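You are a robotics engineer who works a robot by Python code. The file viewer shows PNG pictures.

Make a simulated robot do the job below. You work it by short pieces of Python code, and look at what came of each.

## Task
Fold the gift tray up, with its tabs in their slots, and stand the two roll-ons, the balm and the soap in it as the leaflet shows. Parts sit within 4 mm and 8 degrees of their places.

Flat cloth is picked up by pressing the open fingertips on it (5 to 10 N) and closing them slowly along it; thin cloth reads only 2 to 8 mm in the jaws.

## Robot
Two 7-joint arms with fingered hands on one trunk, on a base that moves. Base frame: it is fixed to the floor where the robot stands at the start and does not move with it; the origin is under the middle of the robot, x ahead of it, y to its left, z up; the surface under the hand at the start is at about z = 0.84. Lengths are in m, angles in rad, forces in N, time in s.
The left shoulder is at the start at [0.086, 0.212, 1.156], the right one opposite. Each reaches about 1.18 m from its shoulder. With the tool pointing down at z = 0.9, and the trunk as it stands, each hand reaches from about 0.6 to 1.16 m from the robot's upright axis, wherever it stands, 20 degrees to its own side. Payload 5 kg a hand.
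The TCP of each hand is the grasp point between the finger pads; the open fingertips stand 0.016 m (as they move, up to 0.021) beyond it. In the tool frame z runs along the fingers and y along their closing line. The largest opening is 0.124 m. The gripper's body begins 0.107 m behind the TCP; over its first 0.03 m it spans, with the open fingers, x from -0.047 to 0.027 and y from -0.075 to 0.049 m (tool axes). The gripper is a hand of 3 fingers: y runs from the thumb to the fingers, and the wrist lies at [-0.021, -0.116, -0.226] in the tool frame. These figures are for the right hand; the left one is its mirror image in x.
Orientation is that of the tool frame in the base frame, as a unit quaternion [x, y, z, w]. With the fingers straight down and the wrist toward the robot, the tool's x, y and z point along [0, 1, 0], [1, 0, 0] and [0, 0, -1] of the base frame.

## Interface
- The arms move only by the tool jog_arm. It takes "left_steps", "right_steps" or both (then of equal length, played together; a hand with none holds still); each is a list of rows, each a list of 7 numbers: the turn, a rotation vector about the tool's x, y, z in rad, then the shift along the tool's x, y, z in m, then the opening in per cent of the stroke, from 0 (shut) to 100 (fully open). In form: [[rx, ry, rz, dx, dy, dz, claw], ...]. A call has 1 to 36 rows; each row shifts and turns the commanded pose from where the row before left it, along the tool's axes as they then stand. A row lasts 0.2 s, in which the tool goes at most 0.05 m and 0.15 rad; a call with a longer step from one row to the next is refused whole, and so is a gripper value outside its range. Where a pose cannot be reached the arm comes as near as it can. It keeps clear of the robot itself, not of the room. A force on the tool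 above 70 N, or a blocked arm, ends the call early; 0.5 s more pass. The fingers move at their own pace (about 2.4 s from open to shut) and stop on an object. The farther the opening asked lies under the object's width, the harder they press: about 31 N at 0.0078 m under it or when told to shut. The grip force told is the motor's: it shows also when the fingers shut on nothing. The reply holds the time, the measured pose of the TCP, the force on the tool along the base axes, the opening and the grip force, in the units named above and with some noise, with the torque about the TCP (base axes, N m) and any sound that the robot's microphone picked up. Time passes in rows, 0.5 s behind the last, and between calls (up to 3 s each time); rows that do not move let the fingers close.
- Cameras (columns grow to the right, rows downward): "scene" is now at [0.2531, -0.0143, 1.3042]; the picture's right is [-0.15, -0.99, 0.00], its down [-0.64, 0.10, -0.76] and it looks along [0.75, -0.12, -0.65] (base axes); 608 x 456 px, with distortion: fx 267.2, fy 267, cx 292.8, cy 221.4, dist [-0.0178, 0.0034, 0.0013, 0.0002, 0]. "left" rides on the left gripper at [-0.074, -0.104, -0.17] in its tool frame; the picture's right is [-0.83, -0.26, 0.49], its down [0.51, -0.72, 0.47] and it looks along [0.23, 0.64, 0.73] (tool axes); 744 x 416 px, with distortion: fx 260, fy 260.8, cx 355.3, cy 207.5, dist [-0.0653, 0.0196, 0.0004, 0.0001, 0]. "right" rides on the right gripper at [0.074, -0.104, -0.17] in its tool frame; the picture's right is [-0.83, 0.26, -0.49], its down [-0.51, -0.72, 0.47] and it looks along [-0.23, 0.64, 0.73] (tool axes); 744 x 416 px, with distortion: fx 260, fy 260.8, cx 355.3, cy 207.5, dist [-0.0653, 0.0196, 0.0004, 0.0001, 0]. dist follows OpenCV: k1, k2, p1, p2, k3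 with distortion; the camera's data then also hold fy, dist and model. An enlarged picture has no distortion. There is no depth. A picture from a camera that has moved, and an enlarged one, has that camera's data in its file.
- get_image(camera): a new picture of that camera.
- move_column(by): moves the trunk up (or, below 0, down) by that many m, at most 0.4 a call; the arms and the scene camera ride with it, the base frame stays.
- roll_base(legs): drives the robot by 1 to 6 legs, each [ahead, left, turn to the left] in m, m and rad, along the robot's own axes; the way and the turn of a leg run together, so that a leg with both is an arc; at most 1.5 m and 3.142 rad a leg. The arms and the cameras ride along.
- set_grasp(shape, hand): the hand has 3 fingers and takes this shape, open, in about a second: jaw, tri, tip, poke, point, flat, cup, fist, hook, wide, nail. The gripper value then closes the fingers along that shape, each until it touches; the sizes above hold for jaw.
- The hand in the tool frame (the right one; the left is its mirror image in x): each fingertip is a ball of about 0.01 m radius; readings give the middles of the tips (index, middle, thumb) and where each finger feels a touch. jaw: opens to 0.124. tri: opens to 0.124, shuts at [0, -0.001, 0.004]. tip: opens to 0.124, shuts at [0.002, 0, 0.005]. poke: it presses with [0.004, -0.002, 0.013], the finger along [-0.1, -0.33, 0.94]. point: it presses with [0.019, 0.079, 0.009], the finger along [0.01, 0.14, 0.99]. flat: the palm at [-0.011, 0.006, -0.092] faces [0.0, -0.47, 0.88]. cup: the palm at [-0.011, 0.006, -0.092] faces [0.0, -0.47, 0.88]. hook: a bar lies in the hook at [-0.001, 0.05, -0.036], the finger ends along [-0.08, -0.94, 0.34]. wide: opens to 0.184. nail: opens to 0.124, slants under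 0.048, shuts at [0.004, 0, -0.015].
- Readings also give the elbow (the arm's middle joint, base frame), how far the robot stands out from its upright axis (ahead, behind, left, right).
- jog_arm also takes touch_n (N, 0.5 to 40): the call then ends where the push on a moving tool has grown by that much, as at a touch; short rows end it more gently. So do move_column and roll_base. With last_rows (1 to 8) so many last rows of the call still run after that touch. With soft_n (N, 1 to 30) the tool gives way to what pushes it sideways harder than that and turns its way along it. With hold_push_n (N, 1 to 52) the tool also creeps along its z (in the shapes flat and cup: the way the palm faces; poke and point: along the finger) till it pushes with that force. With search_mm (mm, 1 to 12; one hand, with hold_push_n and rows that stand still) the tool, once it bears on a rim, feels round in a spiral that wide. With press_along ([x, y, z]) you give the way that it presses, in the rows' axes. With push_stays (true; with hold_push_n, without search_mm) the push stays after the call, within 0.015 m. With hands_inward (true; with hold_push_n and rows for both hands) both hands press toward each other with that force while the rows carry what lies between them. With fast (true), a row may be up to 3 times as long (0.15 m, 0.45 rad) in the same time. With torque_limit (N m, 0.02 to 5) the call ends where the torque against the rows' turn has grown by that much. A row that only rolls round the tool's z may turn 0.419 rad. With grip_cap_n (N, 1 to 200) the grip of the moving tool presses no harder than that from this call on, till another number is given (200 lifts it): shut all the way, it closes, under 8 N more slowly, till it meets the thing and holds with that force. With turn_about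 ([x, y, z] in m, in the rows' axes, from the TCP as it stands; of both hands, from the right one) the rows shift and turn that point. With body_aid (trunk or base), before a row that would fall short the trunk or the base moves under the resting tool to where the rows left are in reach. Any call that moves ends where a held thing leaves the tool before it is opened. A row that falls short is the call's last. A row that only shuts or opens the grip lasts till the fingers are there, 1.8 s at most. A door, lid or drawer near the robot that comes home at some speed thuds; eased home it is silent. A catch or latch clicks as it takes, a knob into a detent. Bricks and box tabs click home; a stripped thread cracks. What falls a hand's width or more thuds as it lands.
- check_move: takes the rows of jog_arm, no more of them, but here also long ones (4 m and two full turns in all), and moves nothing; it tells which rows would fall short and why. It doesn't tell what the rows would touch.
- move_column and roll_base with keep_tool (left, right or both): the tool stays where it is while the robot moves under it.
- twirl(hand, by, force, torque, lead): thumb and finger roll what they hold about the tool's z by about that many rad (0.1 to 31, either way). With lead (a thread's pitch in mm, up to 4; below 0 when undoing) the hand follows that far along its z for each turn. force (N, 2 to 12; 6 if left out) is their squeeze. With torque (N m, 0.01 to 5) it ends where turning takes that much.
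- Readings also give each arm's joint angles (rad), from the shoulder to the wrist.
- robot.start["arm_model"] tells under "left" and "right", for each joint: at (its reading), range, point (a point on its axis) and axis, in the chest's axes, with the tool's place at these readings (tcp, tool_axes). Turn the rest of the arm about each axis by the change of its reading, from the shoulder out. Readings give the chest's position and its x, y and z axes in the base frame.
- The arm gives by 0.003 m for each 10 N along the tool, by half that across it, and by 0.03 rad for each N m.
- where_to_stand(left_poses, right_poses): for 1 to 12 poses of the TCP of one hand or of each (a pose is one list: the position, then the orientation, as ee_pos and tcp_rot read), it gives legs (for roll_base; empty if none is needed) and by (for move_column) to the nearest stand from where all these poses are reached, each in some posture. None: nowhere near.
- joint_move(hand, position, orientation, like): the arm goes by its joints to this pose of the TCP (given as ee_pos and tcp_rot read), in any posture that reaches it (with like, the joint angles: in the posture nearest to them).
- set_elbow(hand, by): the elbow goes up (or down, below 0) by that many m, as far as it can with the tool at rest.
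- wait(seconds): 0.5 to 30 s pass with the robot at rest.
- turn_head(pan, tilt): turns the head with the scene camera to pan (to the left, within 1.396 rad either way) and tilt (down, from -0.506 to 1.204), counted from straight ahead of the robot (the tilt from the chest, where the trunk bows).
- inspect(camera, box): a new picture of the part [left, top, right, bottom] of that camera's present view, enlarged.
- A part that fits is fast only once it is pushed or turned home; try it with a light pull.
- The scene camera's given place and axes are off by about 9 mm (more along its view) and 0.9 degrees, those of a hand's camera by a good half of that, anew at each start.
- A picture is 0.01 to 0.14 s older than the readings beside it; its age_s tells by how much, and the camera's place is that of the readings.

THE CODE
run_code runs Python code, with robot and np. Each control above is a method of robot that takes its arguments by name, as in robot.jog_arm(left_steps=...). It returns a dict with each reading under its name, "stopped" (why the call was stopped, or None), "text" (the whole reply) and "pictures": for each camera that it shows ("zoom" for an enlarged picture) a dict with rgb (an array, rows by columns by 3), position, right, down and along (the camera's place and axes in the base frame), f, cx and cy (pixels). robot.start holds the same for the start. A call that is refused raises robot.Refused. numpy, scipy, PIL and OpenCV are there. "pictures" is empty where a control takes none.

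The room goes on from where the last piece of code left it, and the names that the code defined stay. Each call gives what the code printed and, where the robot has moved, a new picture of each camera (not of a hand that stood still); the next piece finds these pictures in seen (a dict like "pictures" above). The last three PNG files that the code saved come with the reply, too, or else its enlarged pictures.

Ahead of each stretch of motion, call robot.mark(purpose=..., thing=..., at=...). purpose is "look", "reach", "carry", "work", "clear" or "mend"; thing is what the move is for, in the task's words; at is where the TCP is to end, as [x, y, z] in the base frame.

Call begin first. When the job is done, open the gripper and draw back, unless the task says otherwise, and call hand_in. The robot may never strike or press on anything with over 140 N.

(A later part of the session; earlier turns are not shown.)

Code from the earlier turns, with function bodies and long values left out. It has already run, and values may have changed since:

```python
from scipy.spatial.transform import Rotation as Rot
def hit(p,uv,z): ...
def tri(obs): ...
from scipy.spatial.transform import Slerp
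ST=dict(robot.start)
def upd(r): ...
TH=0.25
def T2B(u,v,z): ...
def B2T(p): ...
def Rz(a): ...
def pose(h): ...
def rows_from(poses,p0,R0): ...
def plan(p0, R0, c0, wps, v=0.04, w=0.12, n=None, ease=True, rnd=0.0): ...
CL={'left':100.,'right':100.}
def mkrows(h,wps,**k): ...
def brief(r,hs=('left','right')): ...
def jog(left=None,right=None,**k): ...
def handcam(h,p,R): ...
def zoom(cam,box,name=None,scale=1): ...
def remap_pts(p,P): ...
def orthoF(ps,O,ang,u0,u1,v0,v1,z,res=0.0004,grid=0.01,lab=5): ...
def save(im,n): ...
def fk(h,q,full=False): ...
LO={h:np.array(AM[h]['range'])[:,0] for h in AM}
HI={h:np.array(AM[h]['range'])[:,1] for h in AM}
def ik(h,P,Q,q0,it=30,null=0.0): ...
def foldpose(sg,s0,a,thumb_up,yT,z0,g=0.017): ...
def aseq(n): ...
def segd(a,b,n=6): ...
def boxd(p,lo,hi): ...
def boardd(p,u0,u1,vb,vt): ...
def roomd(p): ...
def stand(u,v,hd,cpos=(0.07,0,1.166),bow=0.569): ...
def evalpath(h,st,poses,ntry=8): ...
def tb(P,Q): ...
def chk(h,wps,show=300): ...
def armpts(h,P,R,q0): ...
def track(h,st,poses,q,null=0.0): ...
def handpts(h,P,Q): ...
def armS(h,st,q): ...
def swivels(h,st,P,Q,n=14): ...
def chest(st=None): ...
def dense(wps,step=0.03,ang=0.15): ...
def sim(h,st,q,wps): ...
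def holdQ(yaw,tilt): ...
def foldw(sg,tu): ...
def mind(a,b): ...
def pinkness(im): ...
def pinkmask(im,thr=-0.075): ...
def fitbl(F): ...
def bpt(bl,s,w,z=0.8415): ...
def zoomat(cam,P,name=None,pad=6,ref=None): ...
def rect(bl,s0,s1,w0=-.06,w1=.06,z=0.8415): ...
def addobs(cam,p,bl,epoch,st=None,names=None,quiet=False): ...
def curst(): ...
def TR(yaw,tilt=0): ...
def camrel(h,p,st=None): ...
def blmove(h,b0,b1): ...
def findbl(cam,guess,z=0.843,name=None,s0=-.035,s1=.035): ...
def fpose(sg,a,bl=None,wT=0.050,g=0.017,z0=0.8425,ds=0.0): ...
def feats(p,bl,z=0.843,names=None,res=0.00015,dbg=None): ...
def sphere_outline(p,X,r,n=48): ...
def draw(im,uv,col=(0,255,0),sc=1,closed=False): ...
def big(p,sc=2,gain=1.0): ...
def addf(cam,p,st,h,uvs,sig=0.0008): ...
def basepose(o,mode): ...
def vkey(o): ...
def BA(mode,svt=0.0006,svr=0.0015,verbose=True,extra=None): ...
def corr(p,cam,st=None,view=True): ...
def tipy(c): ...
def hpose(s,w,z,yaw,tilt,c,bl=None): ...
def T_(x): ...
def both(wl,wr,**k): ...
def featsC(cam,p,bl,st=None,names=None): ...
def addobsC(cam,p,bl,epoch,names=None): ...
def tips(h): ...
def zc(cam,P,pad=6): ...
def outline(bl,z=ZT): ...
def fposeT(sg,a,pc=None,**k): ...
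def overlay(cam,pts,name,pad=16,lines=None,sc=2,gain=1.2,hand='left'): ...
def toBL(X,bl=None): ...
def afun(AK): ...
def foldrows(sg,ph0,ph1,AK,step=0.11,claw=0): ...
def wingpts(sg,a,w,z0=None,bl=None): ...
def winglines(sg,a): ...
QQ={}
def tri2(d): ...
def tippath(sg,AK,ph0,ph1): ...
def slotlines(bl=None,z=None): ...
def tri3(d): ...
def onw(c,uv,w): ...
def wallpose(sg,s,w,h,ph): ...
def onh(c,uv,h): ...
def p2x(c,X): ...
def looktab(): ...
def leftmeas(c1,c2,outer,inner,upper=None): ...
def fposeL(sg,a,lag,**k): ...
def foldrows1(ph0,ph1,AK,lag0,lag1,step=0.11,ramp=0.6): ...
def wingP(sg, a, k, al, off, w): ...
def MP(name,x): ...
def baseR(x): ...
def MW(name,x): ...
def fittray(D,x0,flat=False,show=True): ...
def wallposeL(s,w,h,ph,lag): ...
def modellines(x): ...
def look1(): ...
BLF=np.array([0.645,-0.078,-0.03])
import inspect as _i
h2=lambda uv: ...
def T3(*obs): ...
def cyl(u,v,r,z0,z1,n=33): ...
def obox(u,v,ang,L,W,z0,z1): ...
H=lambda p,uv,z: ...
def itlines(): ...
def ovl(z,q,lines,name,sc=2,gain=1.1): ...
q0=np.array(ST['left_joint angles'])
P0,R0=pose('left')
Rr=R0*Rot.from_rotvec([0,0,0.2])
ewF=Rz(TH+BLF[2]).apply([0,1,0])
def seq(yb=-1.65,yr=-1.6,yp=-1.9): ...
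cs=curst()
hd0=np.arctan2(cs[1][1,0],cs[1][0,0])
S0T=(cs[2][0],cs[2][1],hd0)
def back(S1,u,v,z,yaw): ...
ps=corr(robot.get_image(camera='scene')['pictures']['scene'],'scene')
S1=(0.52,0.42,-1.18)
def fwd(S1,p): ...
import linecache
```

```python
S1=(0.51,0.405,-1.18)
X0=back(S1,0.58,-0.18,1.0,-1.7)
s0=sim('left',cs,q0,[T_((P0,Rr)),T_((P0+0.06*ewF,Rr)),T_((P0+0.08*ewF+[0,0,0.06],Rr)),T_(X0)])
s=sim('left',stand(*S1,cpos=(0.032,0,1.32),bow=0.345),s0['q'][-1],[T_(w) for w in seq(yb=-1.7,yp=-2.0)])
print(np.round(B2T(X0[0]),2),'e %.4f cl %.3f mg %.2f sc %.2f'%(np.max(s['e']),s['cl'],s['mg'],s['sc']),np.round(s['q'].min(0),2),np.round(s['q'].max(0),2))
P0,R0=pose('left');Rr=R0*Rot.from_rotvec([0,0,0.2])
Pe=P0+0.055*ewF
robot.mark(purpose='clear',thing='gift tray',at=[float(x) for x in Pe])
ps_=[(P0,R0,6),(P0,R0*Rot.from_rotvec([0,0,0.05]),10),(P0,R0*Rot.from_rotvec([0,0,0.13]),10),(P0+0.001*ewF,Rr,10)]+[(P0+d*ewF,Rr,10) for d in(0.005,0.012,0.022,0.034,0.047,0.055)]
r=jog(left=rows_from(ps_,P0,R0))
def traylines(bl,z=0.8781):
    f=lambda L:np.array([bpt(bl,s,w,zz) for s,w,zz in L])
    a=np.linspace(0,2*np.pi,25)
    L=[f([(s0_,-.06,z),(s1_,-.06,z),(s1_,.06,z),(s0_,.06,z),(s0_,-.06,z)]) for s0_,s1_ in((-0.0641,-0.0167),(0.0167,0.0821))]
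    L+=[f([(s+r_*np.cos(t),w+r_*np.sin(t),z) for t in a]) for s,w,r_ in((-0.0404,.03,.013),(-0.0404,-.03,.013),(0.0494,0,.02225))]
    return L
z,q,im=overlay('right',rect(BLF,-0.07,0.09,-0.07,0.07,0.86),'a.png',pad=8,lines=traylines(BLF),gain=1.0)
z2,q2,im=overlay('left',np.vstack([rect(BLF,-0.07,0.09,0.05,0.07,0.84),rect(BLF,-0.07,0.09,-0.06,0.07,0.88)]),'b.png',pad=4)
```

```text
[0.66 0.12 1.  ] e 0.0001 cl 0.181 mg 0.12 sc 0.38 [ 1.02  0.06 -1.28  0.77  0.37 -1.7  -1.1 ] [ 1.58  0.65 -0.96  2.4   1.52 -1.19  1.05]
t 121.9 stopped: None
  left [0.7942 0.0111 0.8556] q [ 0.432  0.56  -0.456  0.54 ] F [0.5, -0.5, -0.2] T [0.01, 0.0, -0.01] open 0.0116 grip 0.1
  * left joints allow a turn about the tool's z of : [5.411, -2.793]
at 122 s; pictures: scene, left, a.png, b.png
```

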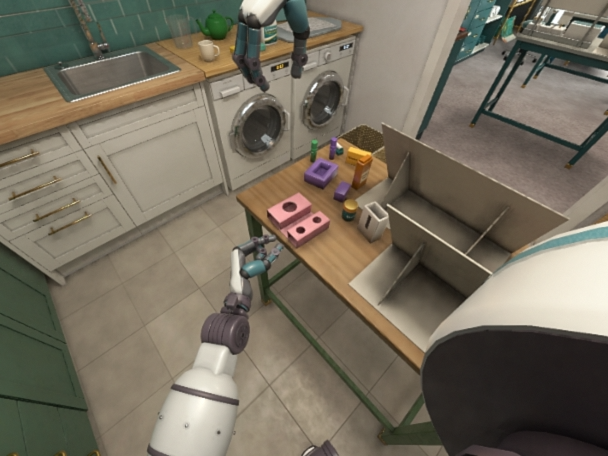

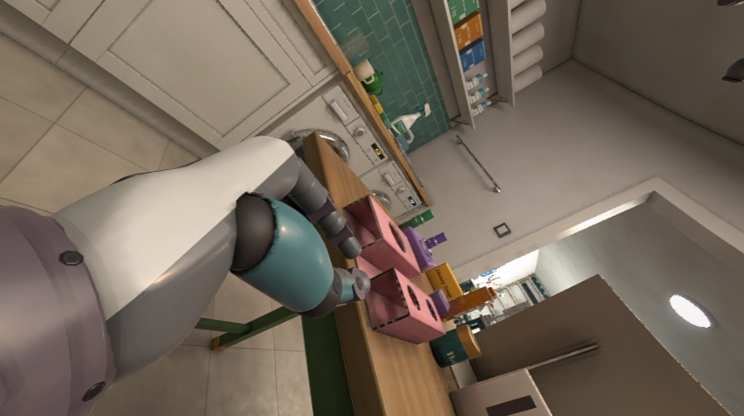

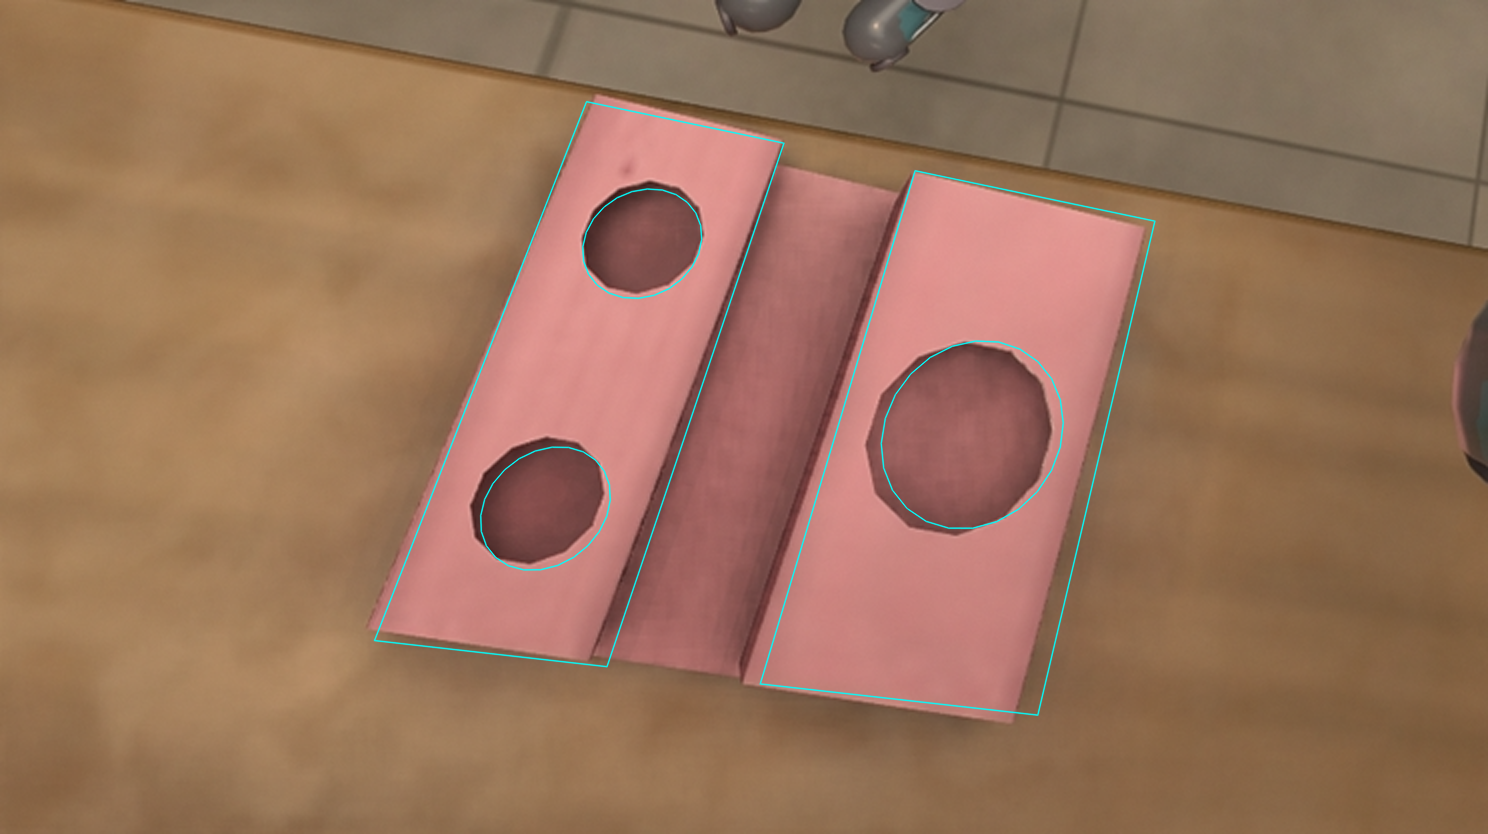

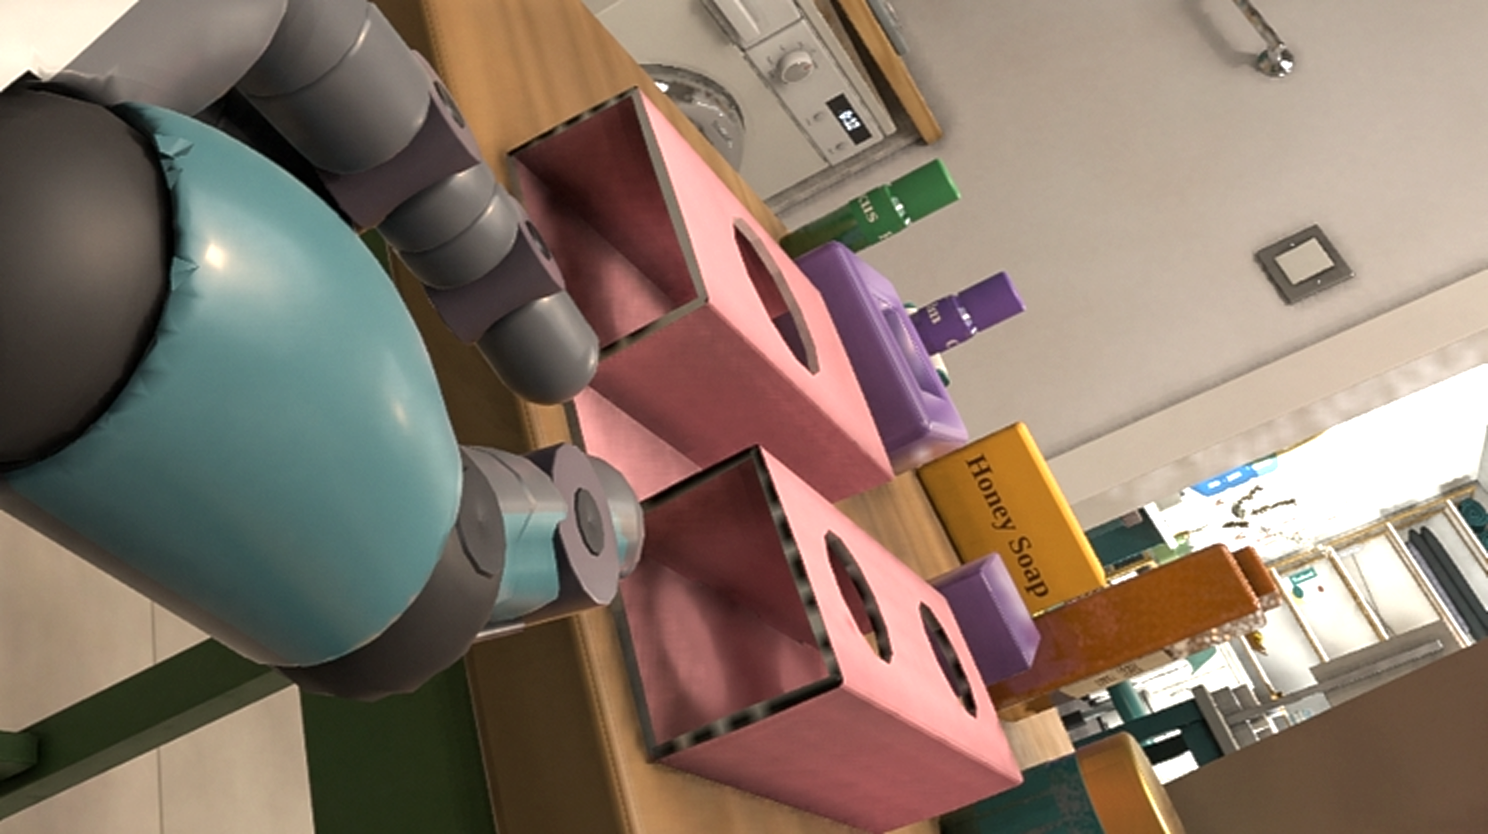

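```python
ST7=dict(ST);zR7,qR7,zL7,qL7=z,q,z2,q2
zS7,qS7,im=overlay('scene',np.vstack([rect(BLF,-0.07,0.09,-0.065,0.065,0.84),rect(BLF,-0.07,0.09,-0.065,0.065,0.88)]),'a.png',pad=2)
za,qa,im=overlay('left',np.vstack([rect(BLF,-0.03,0.03,0.0,0.06,0.84),rect(BLF,-0.03,0.03,0.05,0.06,0.86)]),'b.png',pad=2,gain=1.6)
print({k:(list(v.keys()) if isinstance(v,dict) else type(v)) for k,v in QQ.items()} if len(QQ)<4 else list(QQ.keys()))
```

```text
{'right': ['position', 'right', 'down', 'along', 'f', 'cx', 'cy', 'age_s', 'rgb'], 'scene': ['position', 'right', 'down', 'along', 'f', 'cx', 'cy', 'age_s', 'rgb'], 'left': ['position', 'right', 'down', 'along', 'f', 'cx', 'cy', 'age_s', 'rgb']}
at 122 s; pictures: a.png, b.png
```

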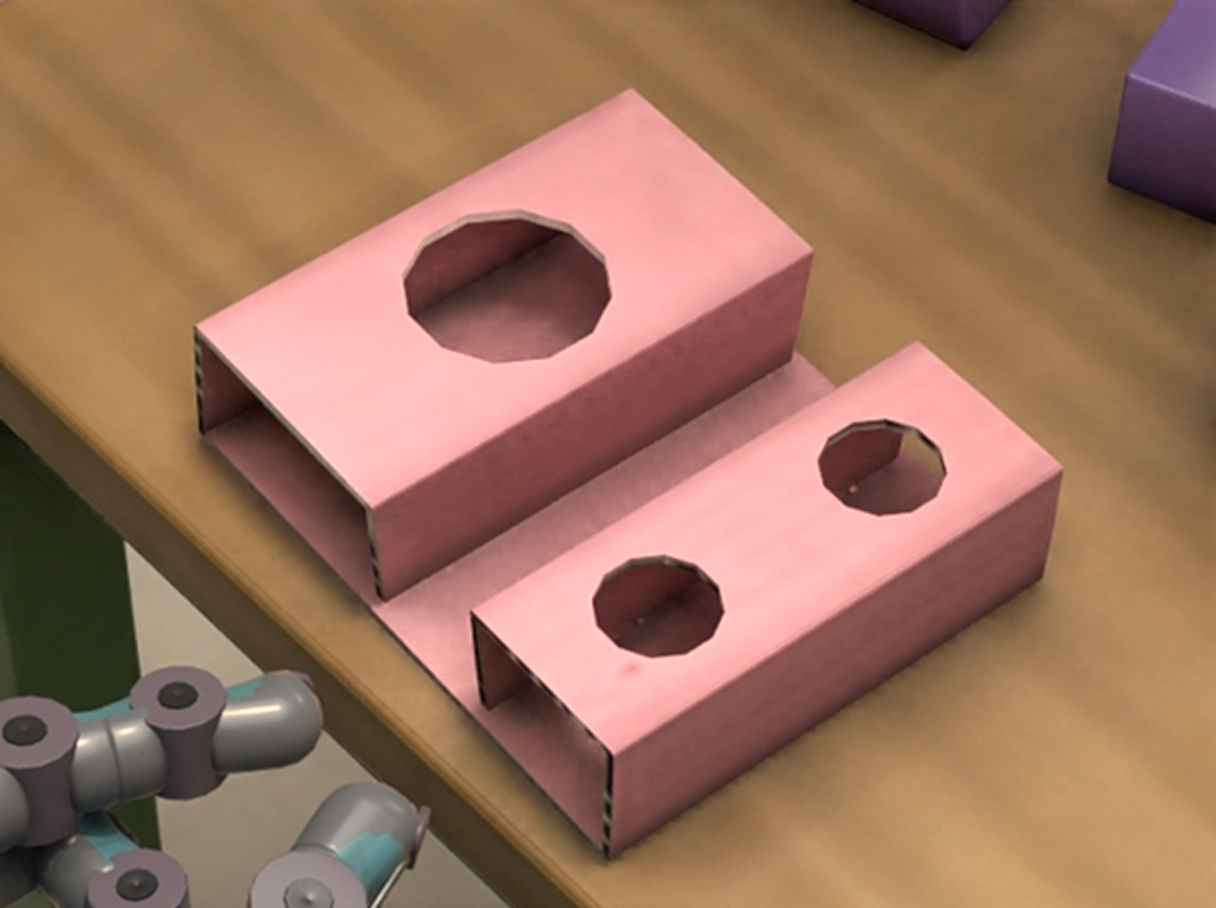

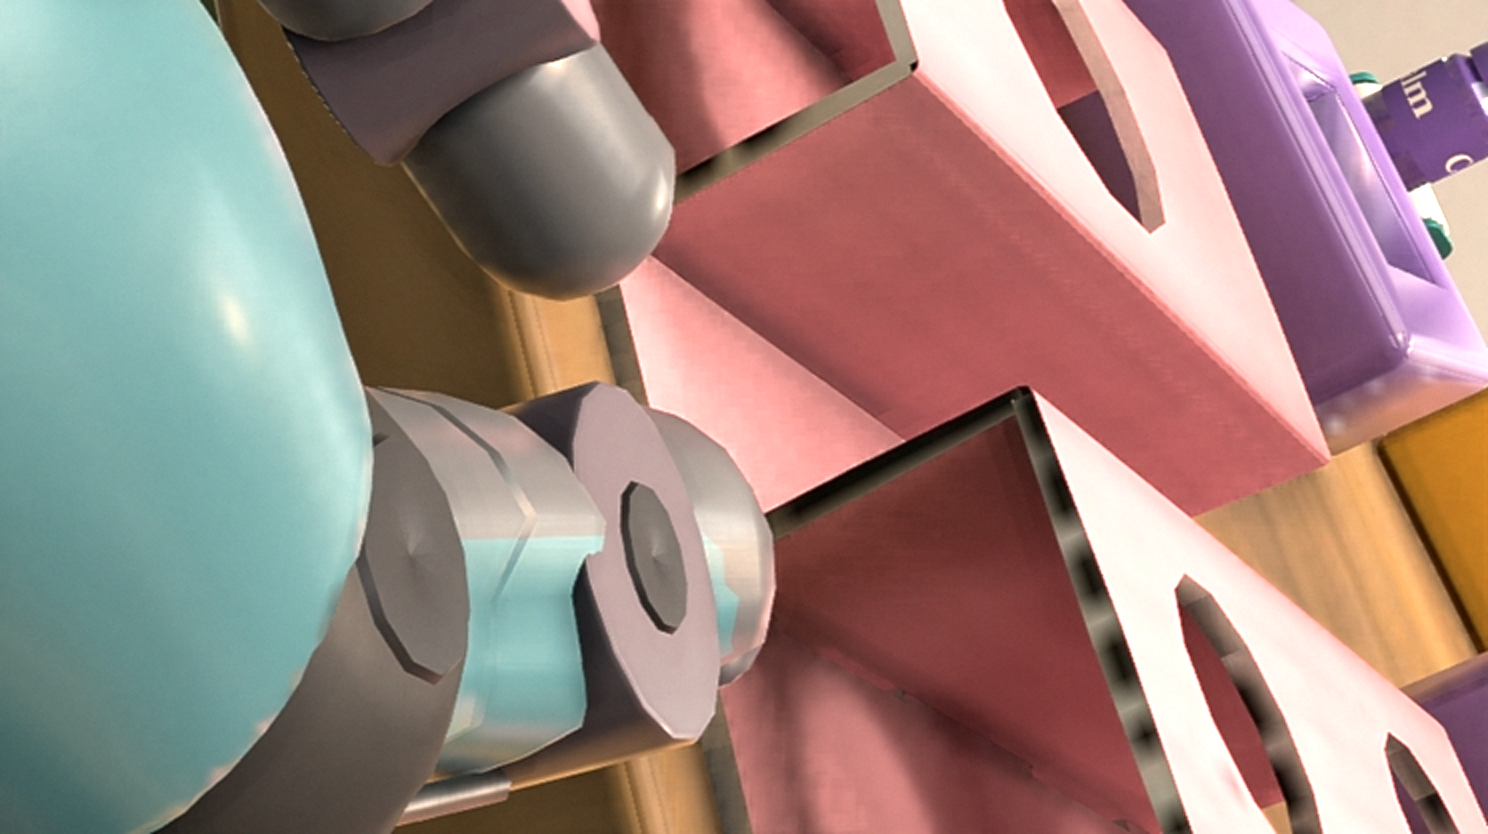

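```python
QQ.update(right=qR7,scene=qS7,left=qL7)
D7=dict(right=dict(Bp=(596,94),Ap=(783,143),Bm=(370,627),Am=(588,660),Fp=(914,171),Ep=(1145,227),Fm=(744,683),Em=(1012,722),H1p=(642.5,237),H1m=(538,499.5),H2p=(959,438)),
 scene=dict(Bp=(612,755),Ap=(472,611),Bm=(1063,468),Am=(917,341),Fp=(373,508),Ep=(194,327),Fm=(813,252),Em=(631,88),Cp=(609,859),Cm=(1043,578),I2p=(383,601),I1p=(483,705),H1p=(658.5,606.5),H1m=(882.5,468),H2p=(507.5,286)),
 left=dict(Bp=(843,680),Ap=(759,446),Bm=(1022,779),Fp=(707,300),Ep=(638,87),Fm=(894,476),Cp=(649,760),Dp=(505,155)))
X7=fittray(D7,np.r_[0.643,-0.078,-0.05,0.8415,0,0,[np.pi/2]*6])
for n in('H1p','H1m','H2p','Ap','Am','Bp','Bm','Fp','Fm','Ep','Em'):print(n,np.round(B2T(MW(n,X7)),4),np.round(MP(n,X7),4))
for n in('I1p','I2p','T1p'):print(n,np.round(MP(n,X7),4))
ovl(zS7,qS7,modellines(X7),'a.png');ovl(zR7,qR7,modellines(X7),'b.png');
```

```text
cost 21.6 pose [ 0.6438 -0.0781 -0.0603  0.8416  0.0009 -0.0004] angles [89.2 91.7 89.7 93.5 86.6 93.8] phi1 270.5 cam [-0.4 -0.4  0.3  0.4 -0.4  0.6 -0.   0.7 -0.9]
H1p [ 0.6048 -0.0457  0.8779] [-0.0409  0.03    0.0363]
H1m [ 0.6012 -0.1056  0.8778] [-0.0409 -0.03    0.0363]
H2p [ 0.691  -0.081   0.8781] [0.0473 0.     0.0365]
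Ap [ 0.6296 -0.0172  0.8776] [-0.0179  0.06    0.0359]
Am [ 0.6224 -0.137   0.8775] [-0.0179 -0.06    0.0359]
Bp [ 0.5837 -0.0144  0.8783] [-0.0639  0.06    0.0366]
Bm [ 0.5764 -0.1342  0.8781] [-0.0639 -0.06    0.0366]
Fp [ 0.6628 -0.0192  0.878 ] [0.0153 0.06   0.0364]
Fm [ 0.6555 -0.139   0.8779] [ 0.0153 -0.06    0.0364]
Ep [ 0.7265 -0.023   0.8782] [0.0792 0.06   0.0365]
Em [ 0.7193 -0.1428  0.8781] [ 0.0792 -0.06    0.0365]
I1p [-0.0174  0.057   0.0004]
I2p [0.0169 0.057  0.0009]
T1p [-0.019   0.03   -0.0026]
at 122 s; pictures: a.png, b.png
```

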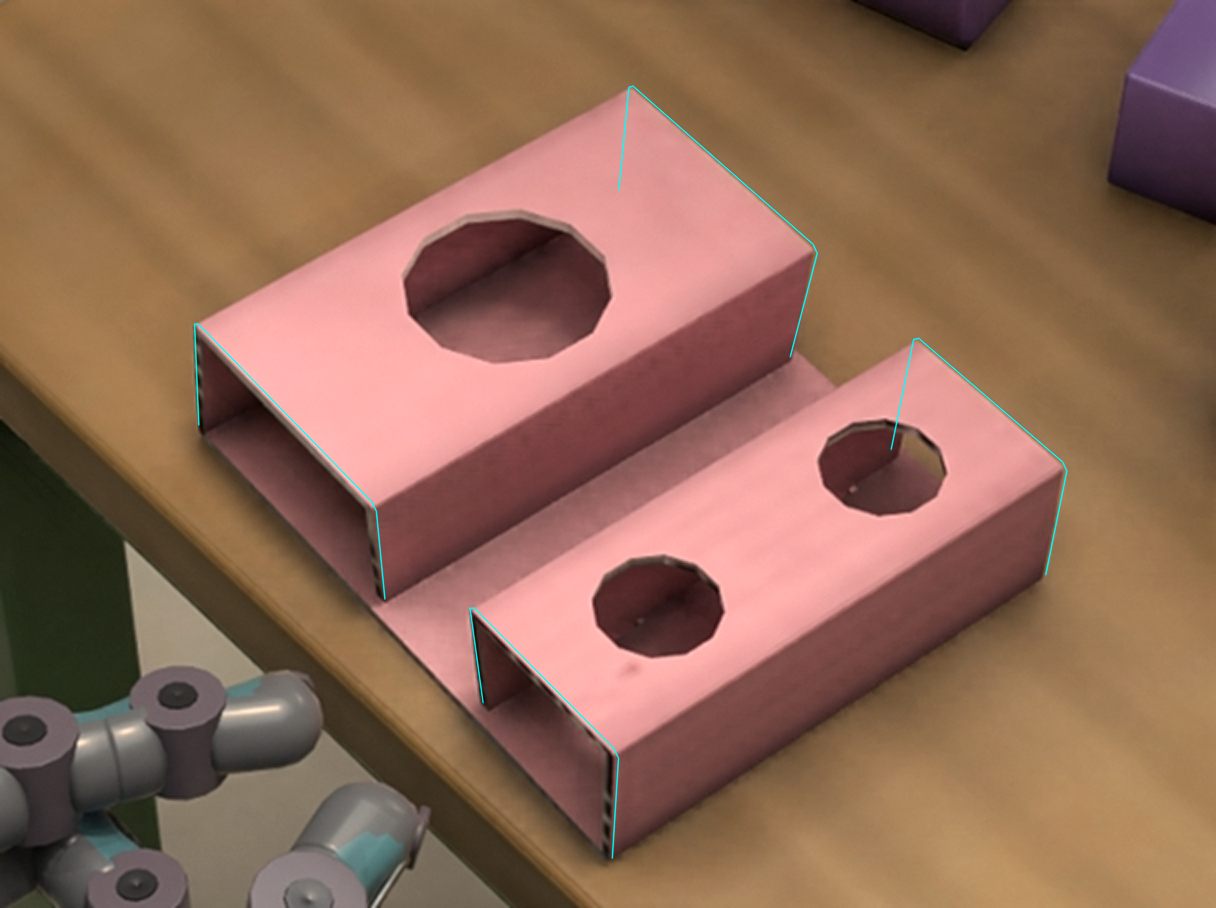

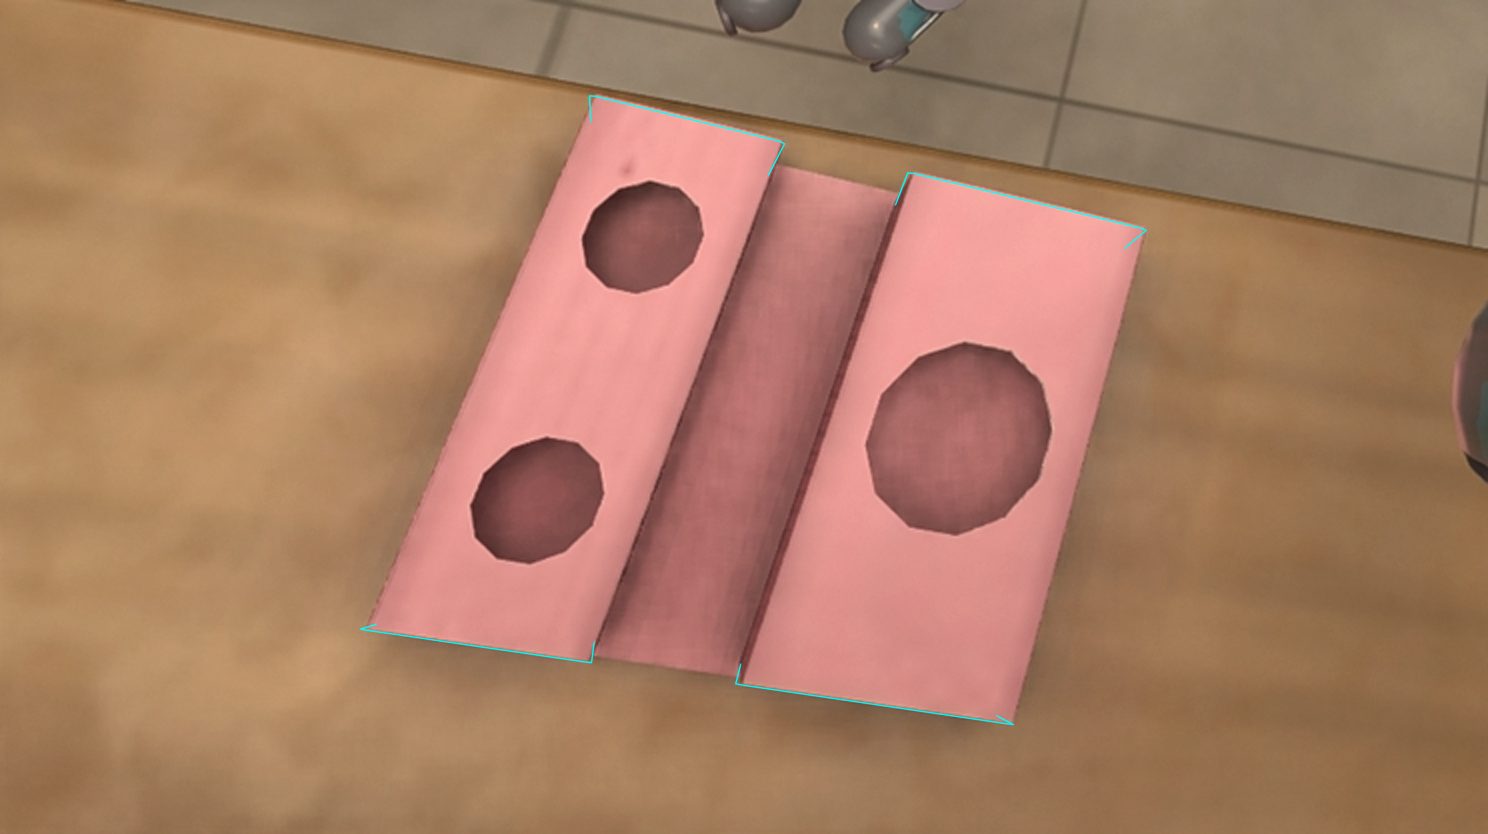

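```python
BL=X7[:3].copy()
X0=back(S1,0.585,-0.15,1.0,-1.7)
P0,R0=pose('left')
sl=Slerp([0,1],Rot.concatenate([R0,X0[1]]))
wps=[(P0+0.03*ewF+[0,0,0.03],sl(0.15),25),(X0[0],X0[1],100)]
print(B2T(X0[0]),(R0.inv()*X0[1]).magnitude())
rows=mkrows('left',wps,v=0.04,w=0.14,rnd=1.5)
c=robot.check_move(left_steps=rows);print(c['text'][:300],len(rows))
# where the hands sweep in the step
th=S1[2]-S0T[2];d=Rz(-S0T[2]).apply([S1[0]-S0T[0],S1[1]-S0T[1],0])
leg=Rz(-th/2).apply(d)[:2]*(th/2)/np.sin(th/2);print('leg',leg,th)
for f in np.linspace(0,1,6)[1:]:
    t=th*f;dd=Rz(S0T[2]+t/2).apply([*(leg*f),0])*np.sin(t/2)/(t/2);S=(S0T[0]+dd[0],S0T[1]+dd[1],S0T[2]+t)
    print(np.round(S,3),np.round(fwd(S,X0[0]),3),np.round(fwd(S,ST['right_ee_pos']),3))
```

```text
[0.64   0.1424 1.    ] 1.6718299089900865
every row is in reach
left fingertips at the last pose, as now bent (base frame): [[0.788, 0.117, 0.994], [0.775, 0.138, 1.057], [0.759, 0.132, 0.997]] 14
leg [0.2902 0.2945] -1.0582277425790987
[ 0.189  0.393 -0.333] [0.655 0.082 1.   ] [ 0.67  -0.126  1.25 ]
[ 0.267  0.422 -0.545] [0.656 0.02  1.   ] [ 0.628 -0.186  1.25 ]
[ 0.348  0.434 -0.757] [ 0.645 -0.042  1.   ] [ 0.574 -0.237  1.25 ]
[ 0.431  0.428 -0.968] [ 0.621 -0.099  1.   ] [ 0.51  -0.275  1.25 ]
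[ 0.51   0.405 -1.18 ] [ 0.585 -0.15   1.   ] [ 0.44  -0.299  1.25 ]
at 122 s; pictures: scene
```

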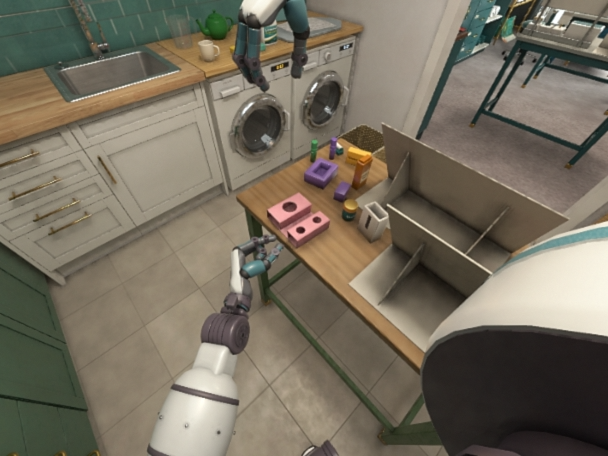

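```python
robot.mark(purpose='reach',thing='balm',at=[float(x) for x in T2B(0.585,-0.15,1.0)])
r=jog(left=rows)
if r['stopped'] is None:
    r=upd(robot.set_grasp(shape='jaw',hand='left'));CL['left']=100
    r=upd(robot.roll_base(legs=[[float(leg[0]),float(leg[1]),float(th)]]));brief(r)
    print(r['text'])
    print(curst()[2],B2T(pose('left')[0]),B2T(pose('right')[0]))
```

```text
t 125.2 stopped: None
  left [0.7741 0.126  0.9981] q [0.832 0.555 0.002 0.   ] F [-0.5, -0.1, -0.1] T [-0.02, 0.02, 0.0] open 0.093 grip 0.1
  * left joints allow a turn about the tool's z of : [4.014, -0.524]
t 129.5 stopped: None
  left [ 0.7942 -0.1705  0.9999] q [0.998 0.06  0.002 0.002] F [-0.9, 0.1, 0.0] T [-0.03, -0.04, 0.01] open 0.1186 grip 0.1
  right [ 0.6881 -0.3515  1.2502] q [ 0.51   0.859 -0.047 -0.026] F [0.5, 0.6, -0.2] T [0.01, -0.03, -0.03] open 0.0495 grip 0.1
t: 129.5
left_ee_pos: [0.7942, -0.1705, 0.9999]
left_tcp_rot: [0.998, 0.06, 0.002, 0.002]
left_force: [-0.9, 0.1, 0.0]
left_wrist_torque: [-0.03, -0.04, 0.01]
left_opening: 0.1186
left_grasp_force: 0.1
left_shape: jaw
left_fingertips: [[-0.0086, 0.0713, 0.0035], [0.0154, 0.0722, 0.0048], [-0.0005, -0.0717, 0.0021]]
left_joint angles: [1.218, 0.311, -1.1, 2.162, 0.527, -1.693, 0.86]
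left_elbow: [1.0986, 0.2126, 1.0282]
right_ee_pos: [0.6881, -0.3515, 1.2502]
right_tcp_rot: [0.51, 0.859, -0.047, -0.026]
right_force: [0.5, 0.6, -0.2]
right_wrist_torque: [0.01, -0.03, -0.03]
right_opening: 0.0495
right_grasp_force: 0.1
right_shape: jaw
right_fingertips: [[0.0091, 0.0341, 0.0049], [-0.0163, 0.034, 0.0048], [0.0, -0.0366, 0.0032]]
right_joint angles: [-0.41, 2.053, 0.876, 1.749, 2.354, -1.239, -0.97]
right_elbow: [0.2291, -0.2129, 1.4765]
trunk travel left (down, up): [-0.499, 0.065]
robot x, y, heading: [0.5818, 0.3488, -0.929]
stands out: [0.689, 0.26, 0.413, 0.715]
chest position: [0.6004, 0.3243, 1.3184]
chest axes: [[0.564, -0.7541, -0.3365], [0.8009, 0.5988, 0.0003], [0.2013, -0.2697, 0.9417]]
head pan, tilt: [-0.6, 0.878]
[0.5073 0.407  0.    ] [ 0.5846 -0.1487  0.9999] [ 0.437  -0.2979  1.2502]
at 129 s; pictures: scene, right, left
```

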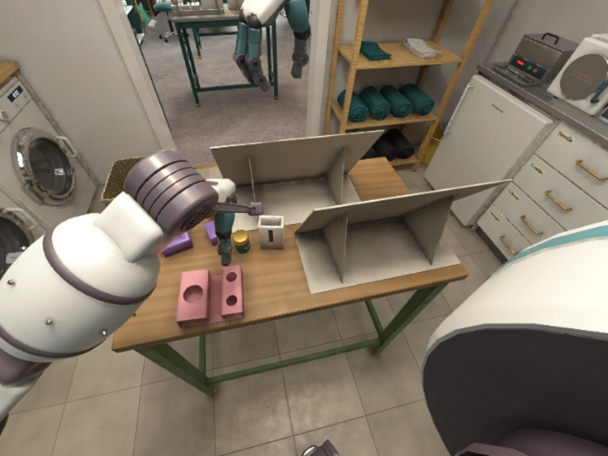

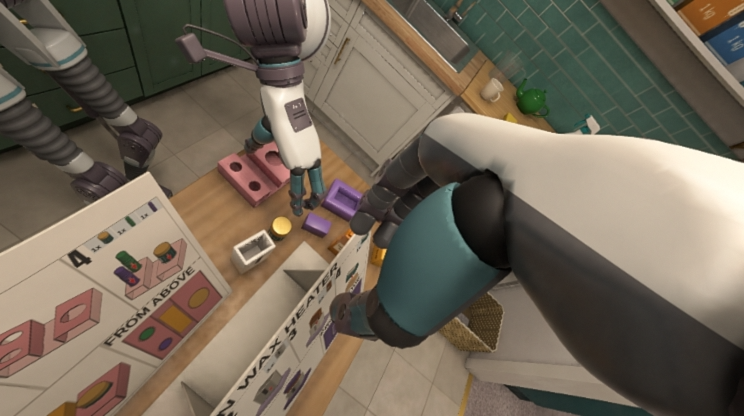

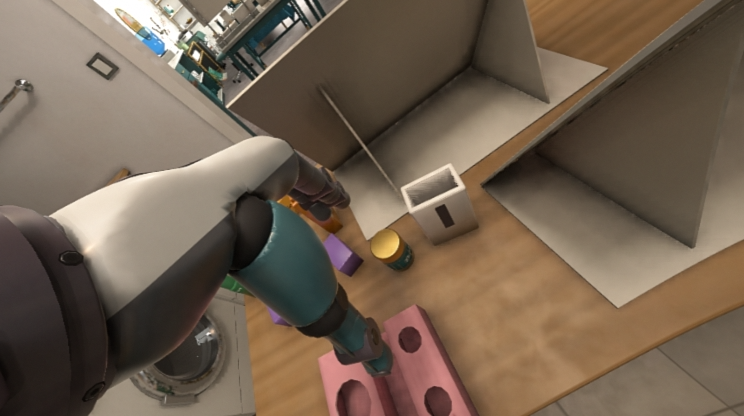

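```python
ST8=dict(ST)
zoom('right',[20,170,260,416],'a.png',scale=1.8)
def holes(X):
    a=np.linspace(0,2*np.pi,25);L=[]
    for n,r_ in(('H1p',.013),('H1m',.013),('H2p',.02225)):
        c=MW(n,X);L.append(c+r_*np.stack([np.cos(a),np.sin(a),0*a],1))
    return L
pb=np.array([T2B(u,v,z) for u in (0.53,0.73) for v in (-0.24,-0.02) for z in (0.84,0.90)])
zS8,qS8,im=overlay('scene',pb,'b.png',pad=2,lines=itlines()+holes(X7)+modellines(X7))
pb=np.array([T2B(u,v,z) for u in (0.53,0.63) for v in (-0.24,-0.08) for z in (0.84,0.90)])
zL8,qL8,im=overlay('left',pb,'c.png',pad=2,lines=itlines()+holes(X7)+modellines(X7),gain=1.1)
```

```text
at 129 s; pictures: a.png, b.png, c.png
```

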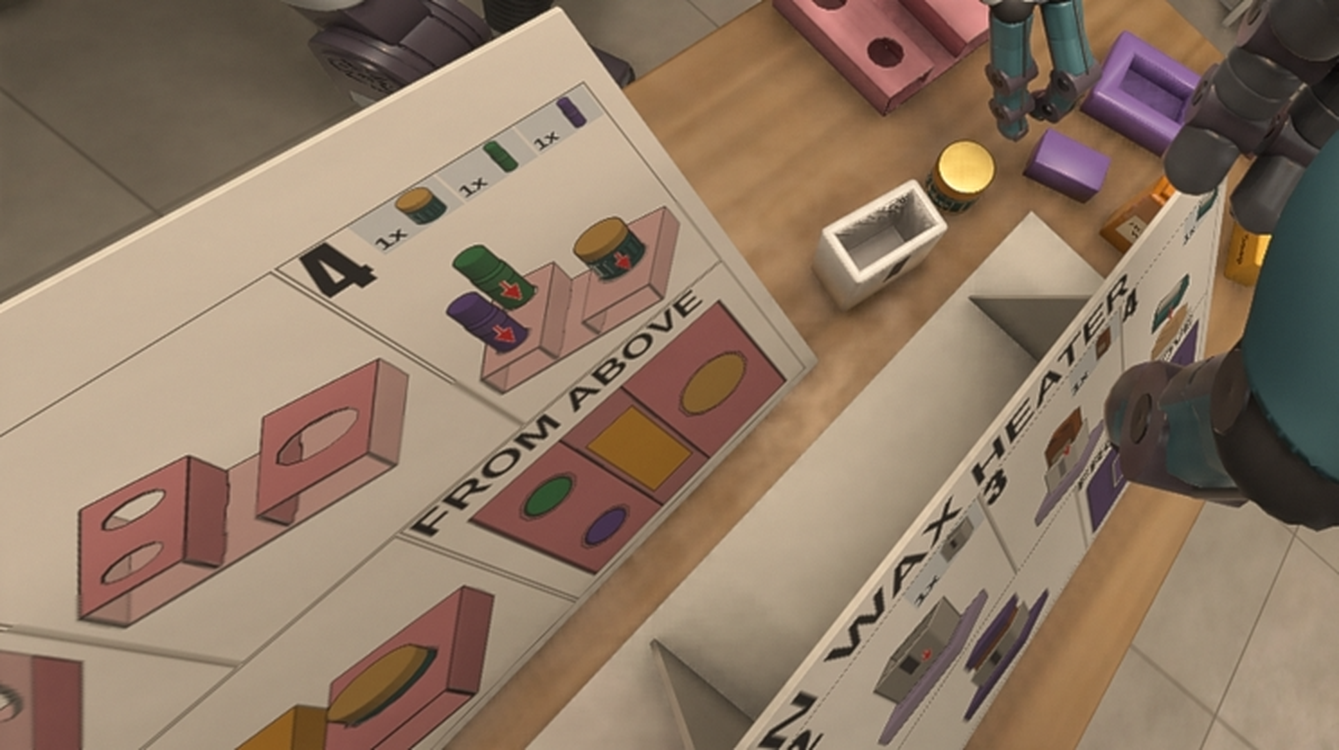

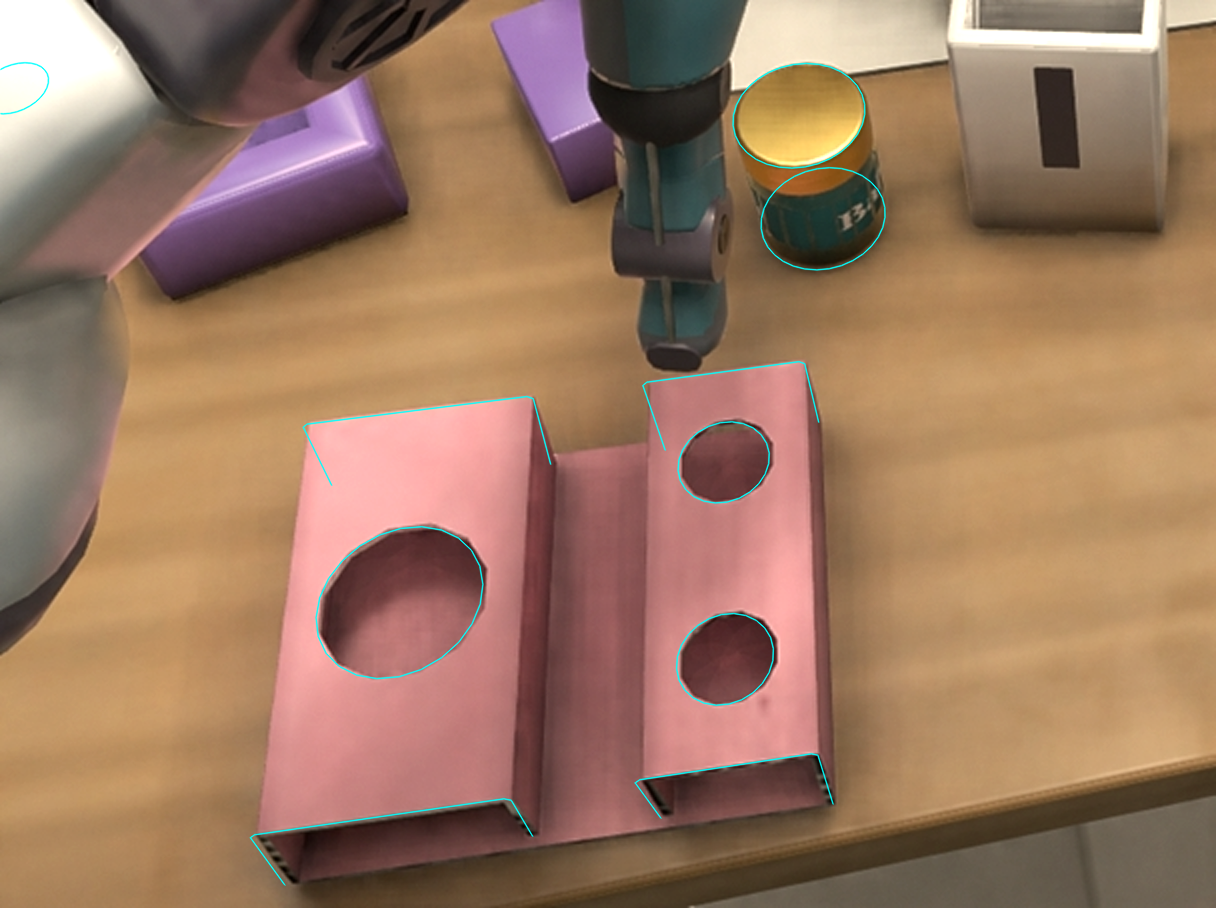

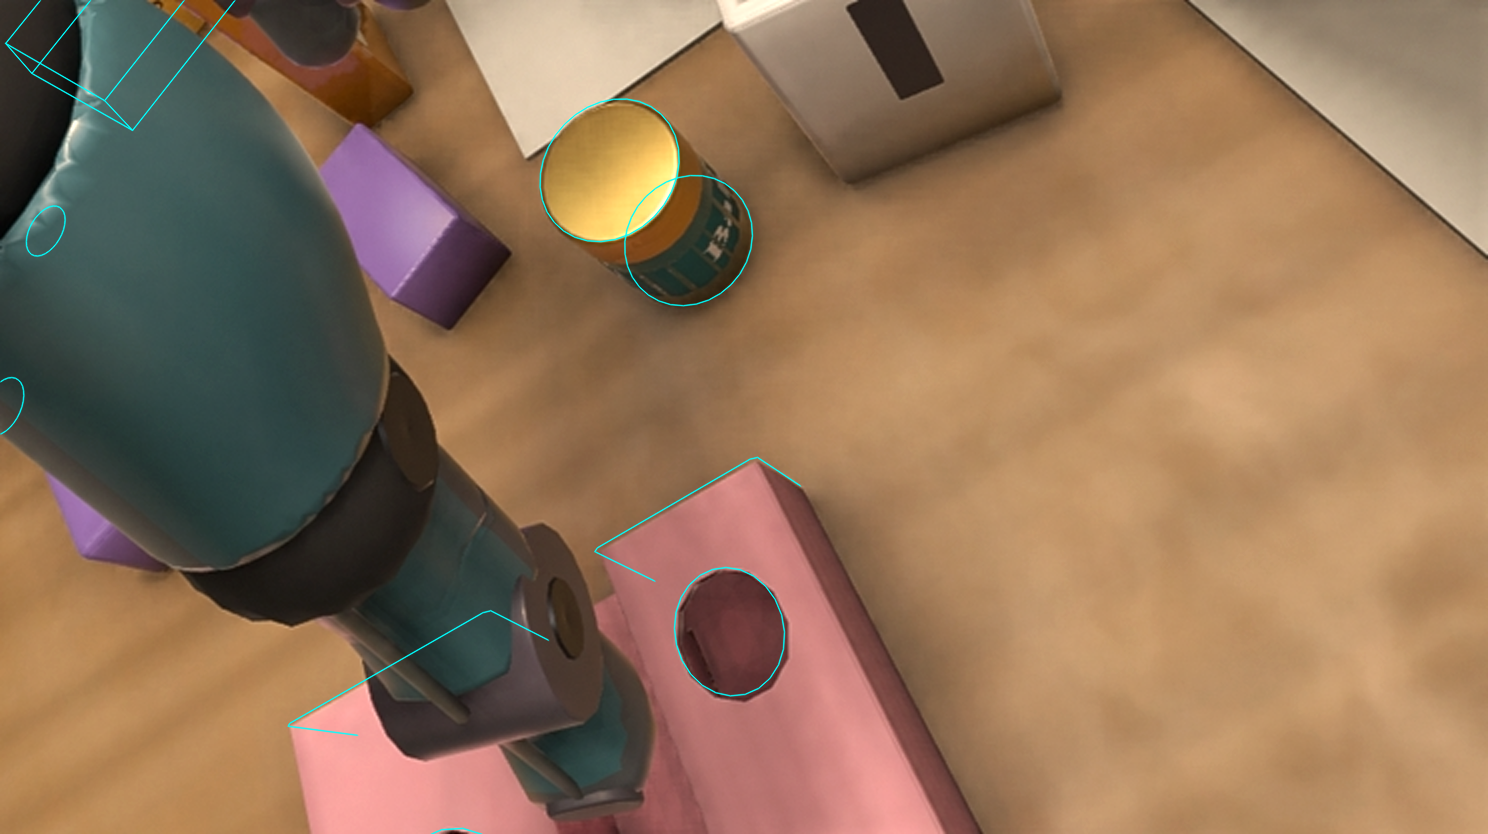

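```python
def grasp_pose(u,v,z,yaw,off):
    R=TR(yaw);return T2B(u,v,z)-R.apply([off[0],off[1],0]),R
Pg,Rg=grasp_pose(0.5673,-0.2113,0.8945,-1.7,(0.0034,0.0011))
up=np.array([0,0,1.])
robot.mark(purpose='reach',thing='balm',at=[float(x) for x in Pg])
rows=mkrows('left',[(Pg+0.045*up,Rg,52),(Pg,Rg,50)],v=0.02,rnd=0.8)
print(len(rows))
r=jog(left=rows)
print(ST['left_fingertips'],[np.round(B2T(t),4) for t in tips('left')],Pg)
pb=np.array([T2B(u,v,z) for u in (0.53,0.61) for v in (-0.26,-0.16) for z in (0.84,0.92)])
overlay('right',pb,'a.png',pad=2,lines=itlines());overlay('left',pb,'b.png',pad=2,lines=itlines());
```

```text
9
t 131.6 stopped: None
  left [ 0.7904 -0.2343  0.8952] q [ 0.998  0.06  -0.002 -0.001] F [0.0, -1.0, -0.4] T [0.0, 0.02, -0.01] open 0.0624 grip 0.1
  * left joints allow a turn about the tool's z of : [3.84, -0.873]
[[-0.0077, 0.0402, 0.0051], [0.0155, 0.0408, 0.0049], [0.0002, -0.0408, 0.0045]] [array([ 0.5522, -0.2485,  0.89  ]), array([ 0.5752, -0.2521,  0.8901]), array([ 0.5706, -0.1692,  0.8908])] [ 0.7894 -0.2347  0.8945]
at 132 s; pictures: scene, left, a.png, b.png
```

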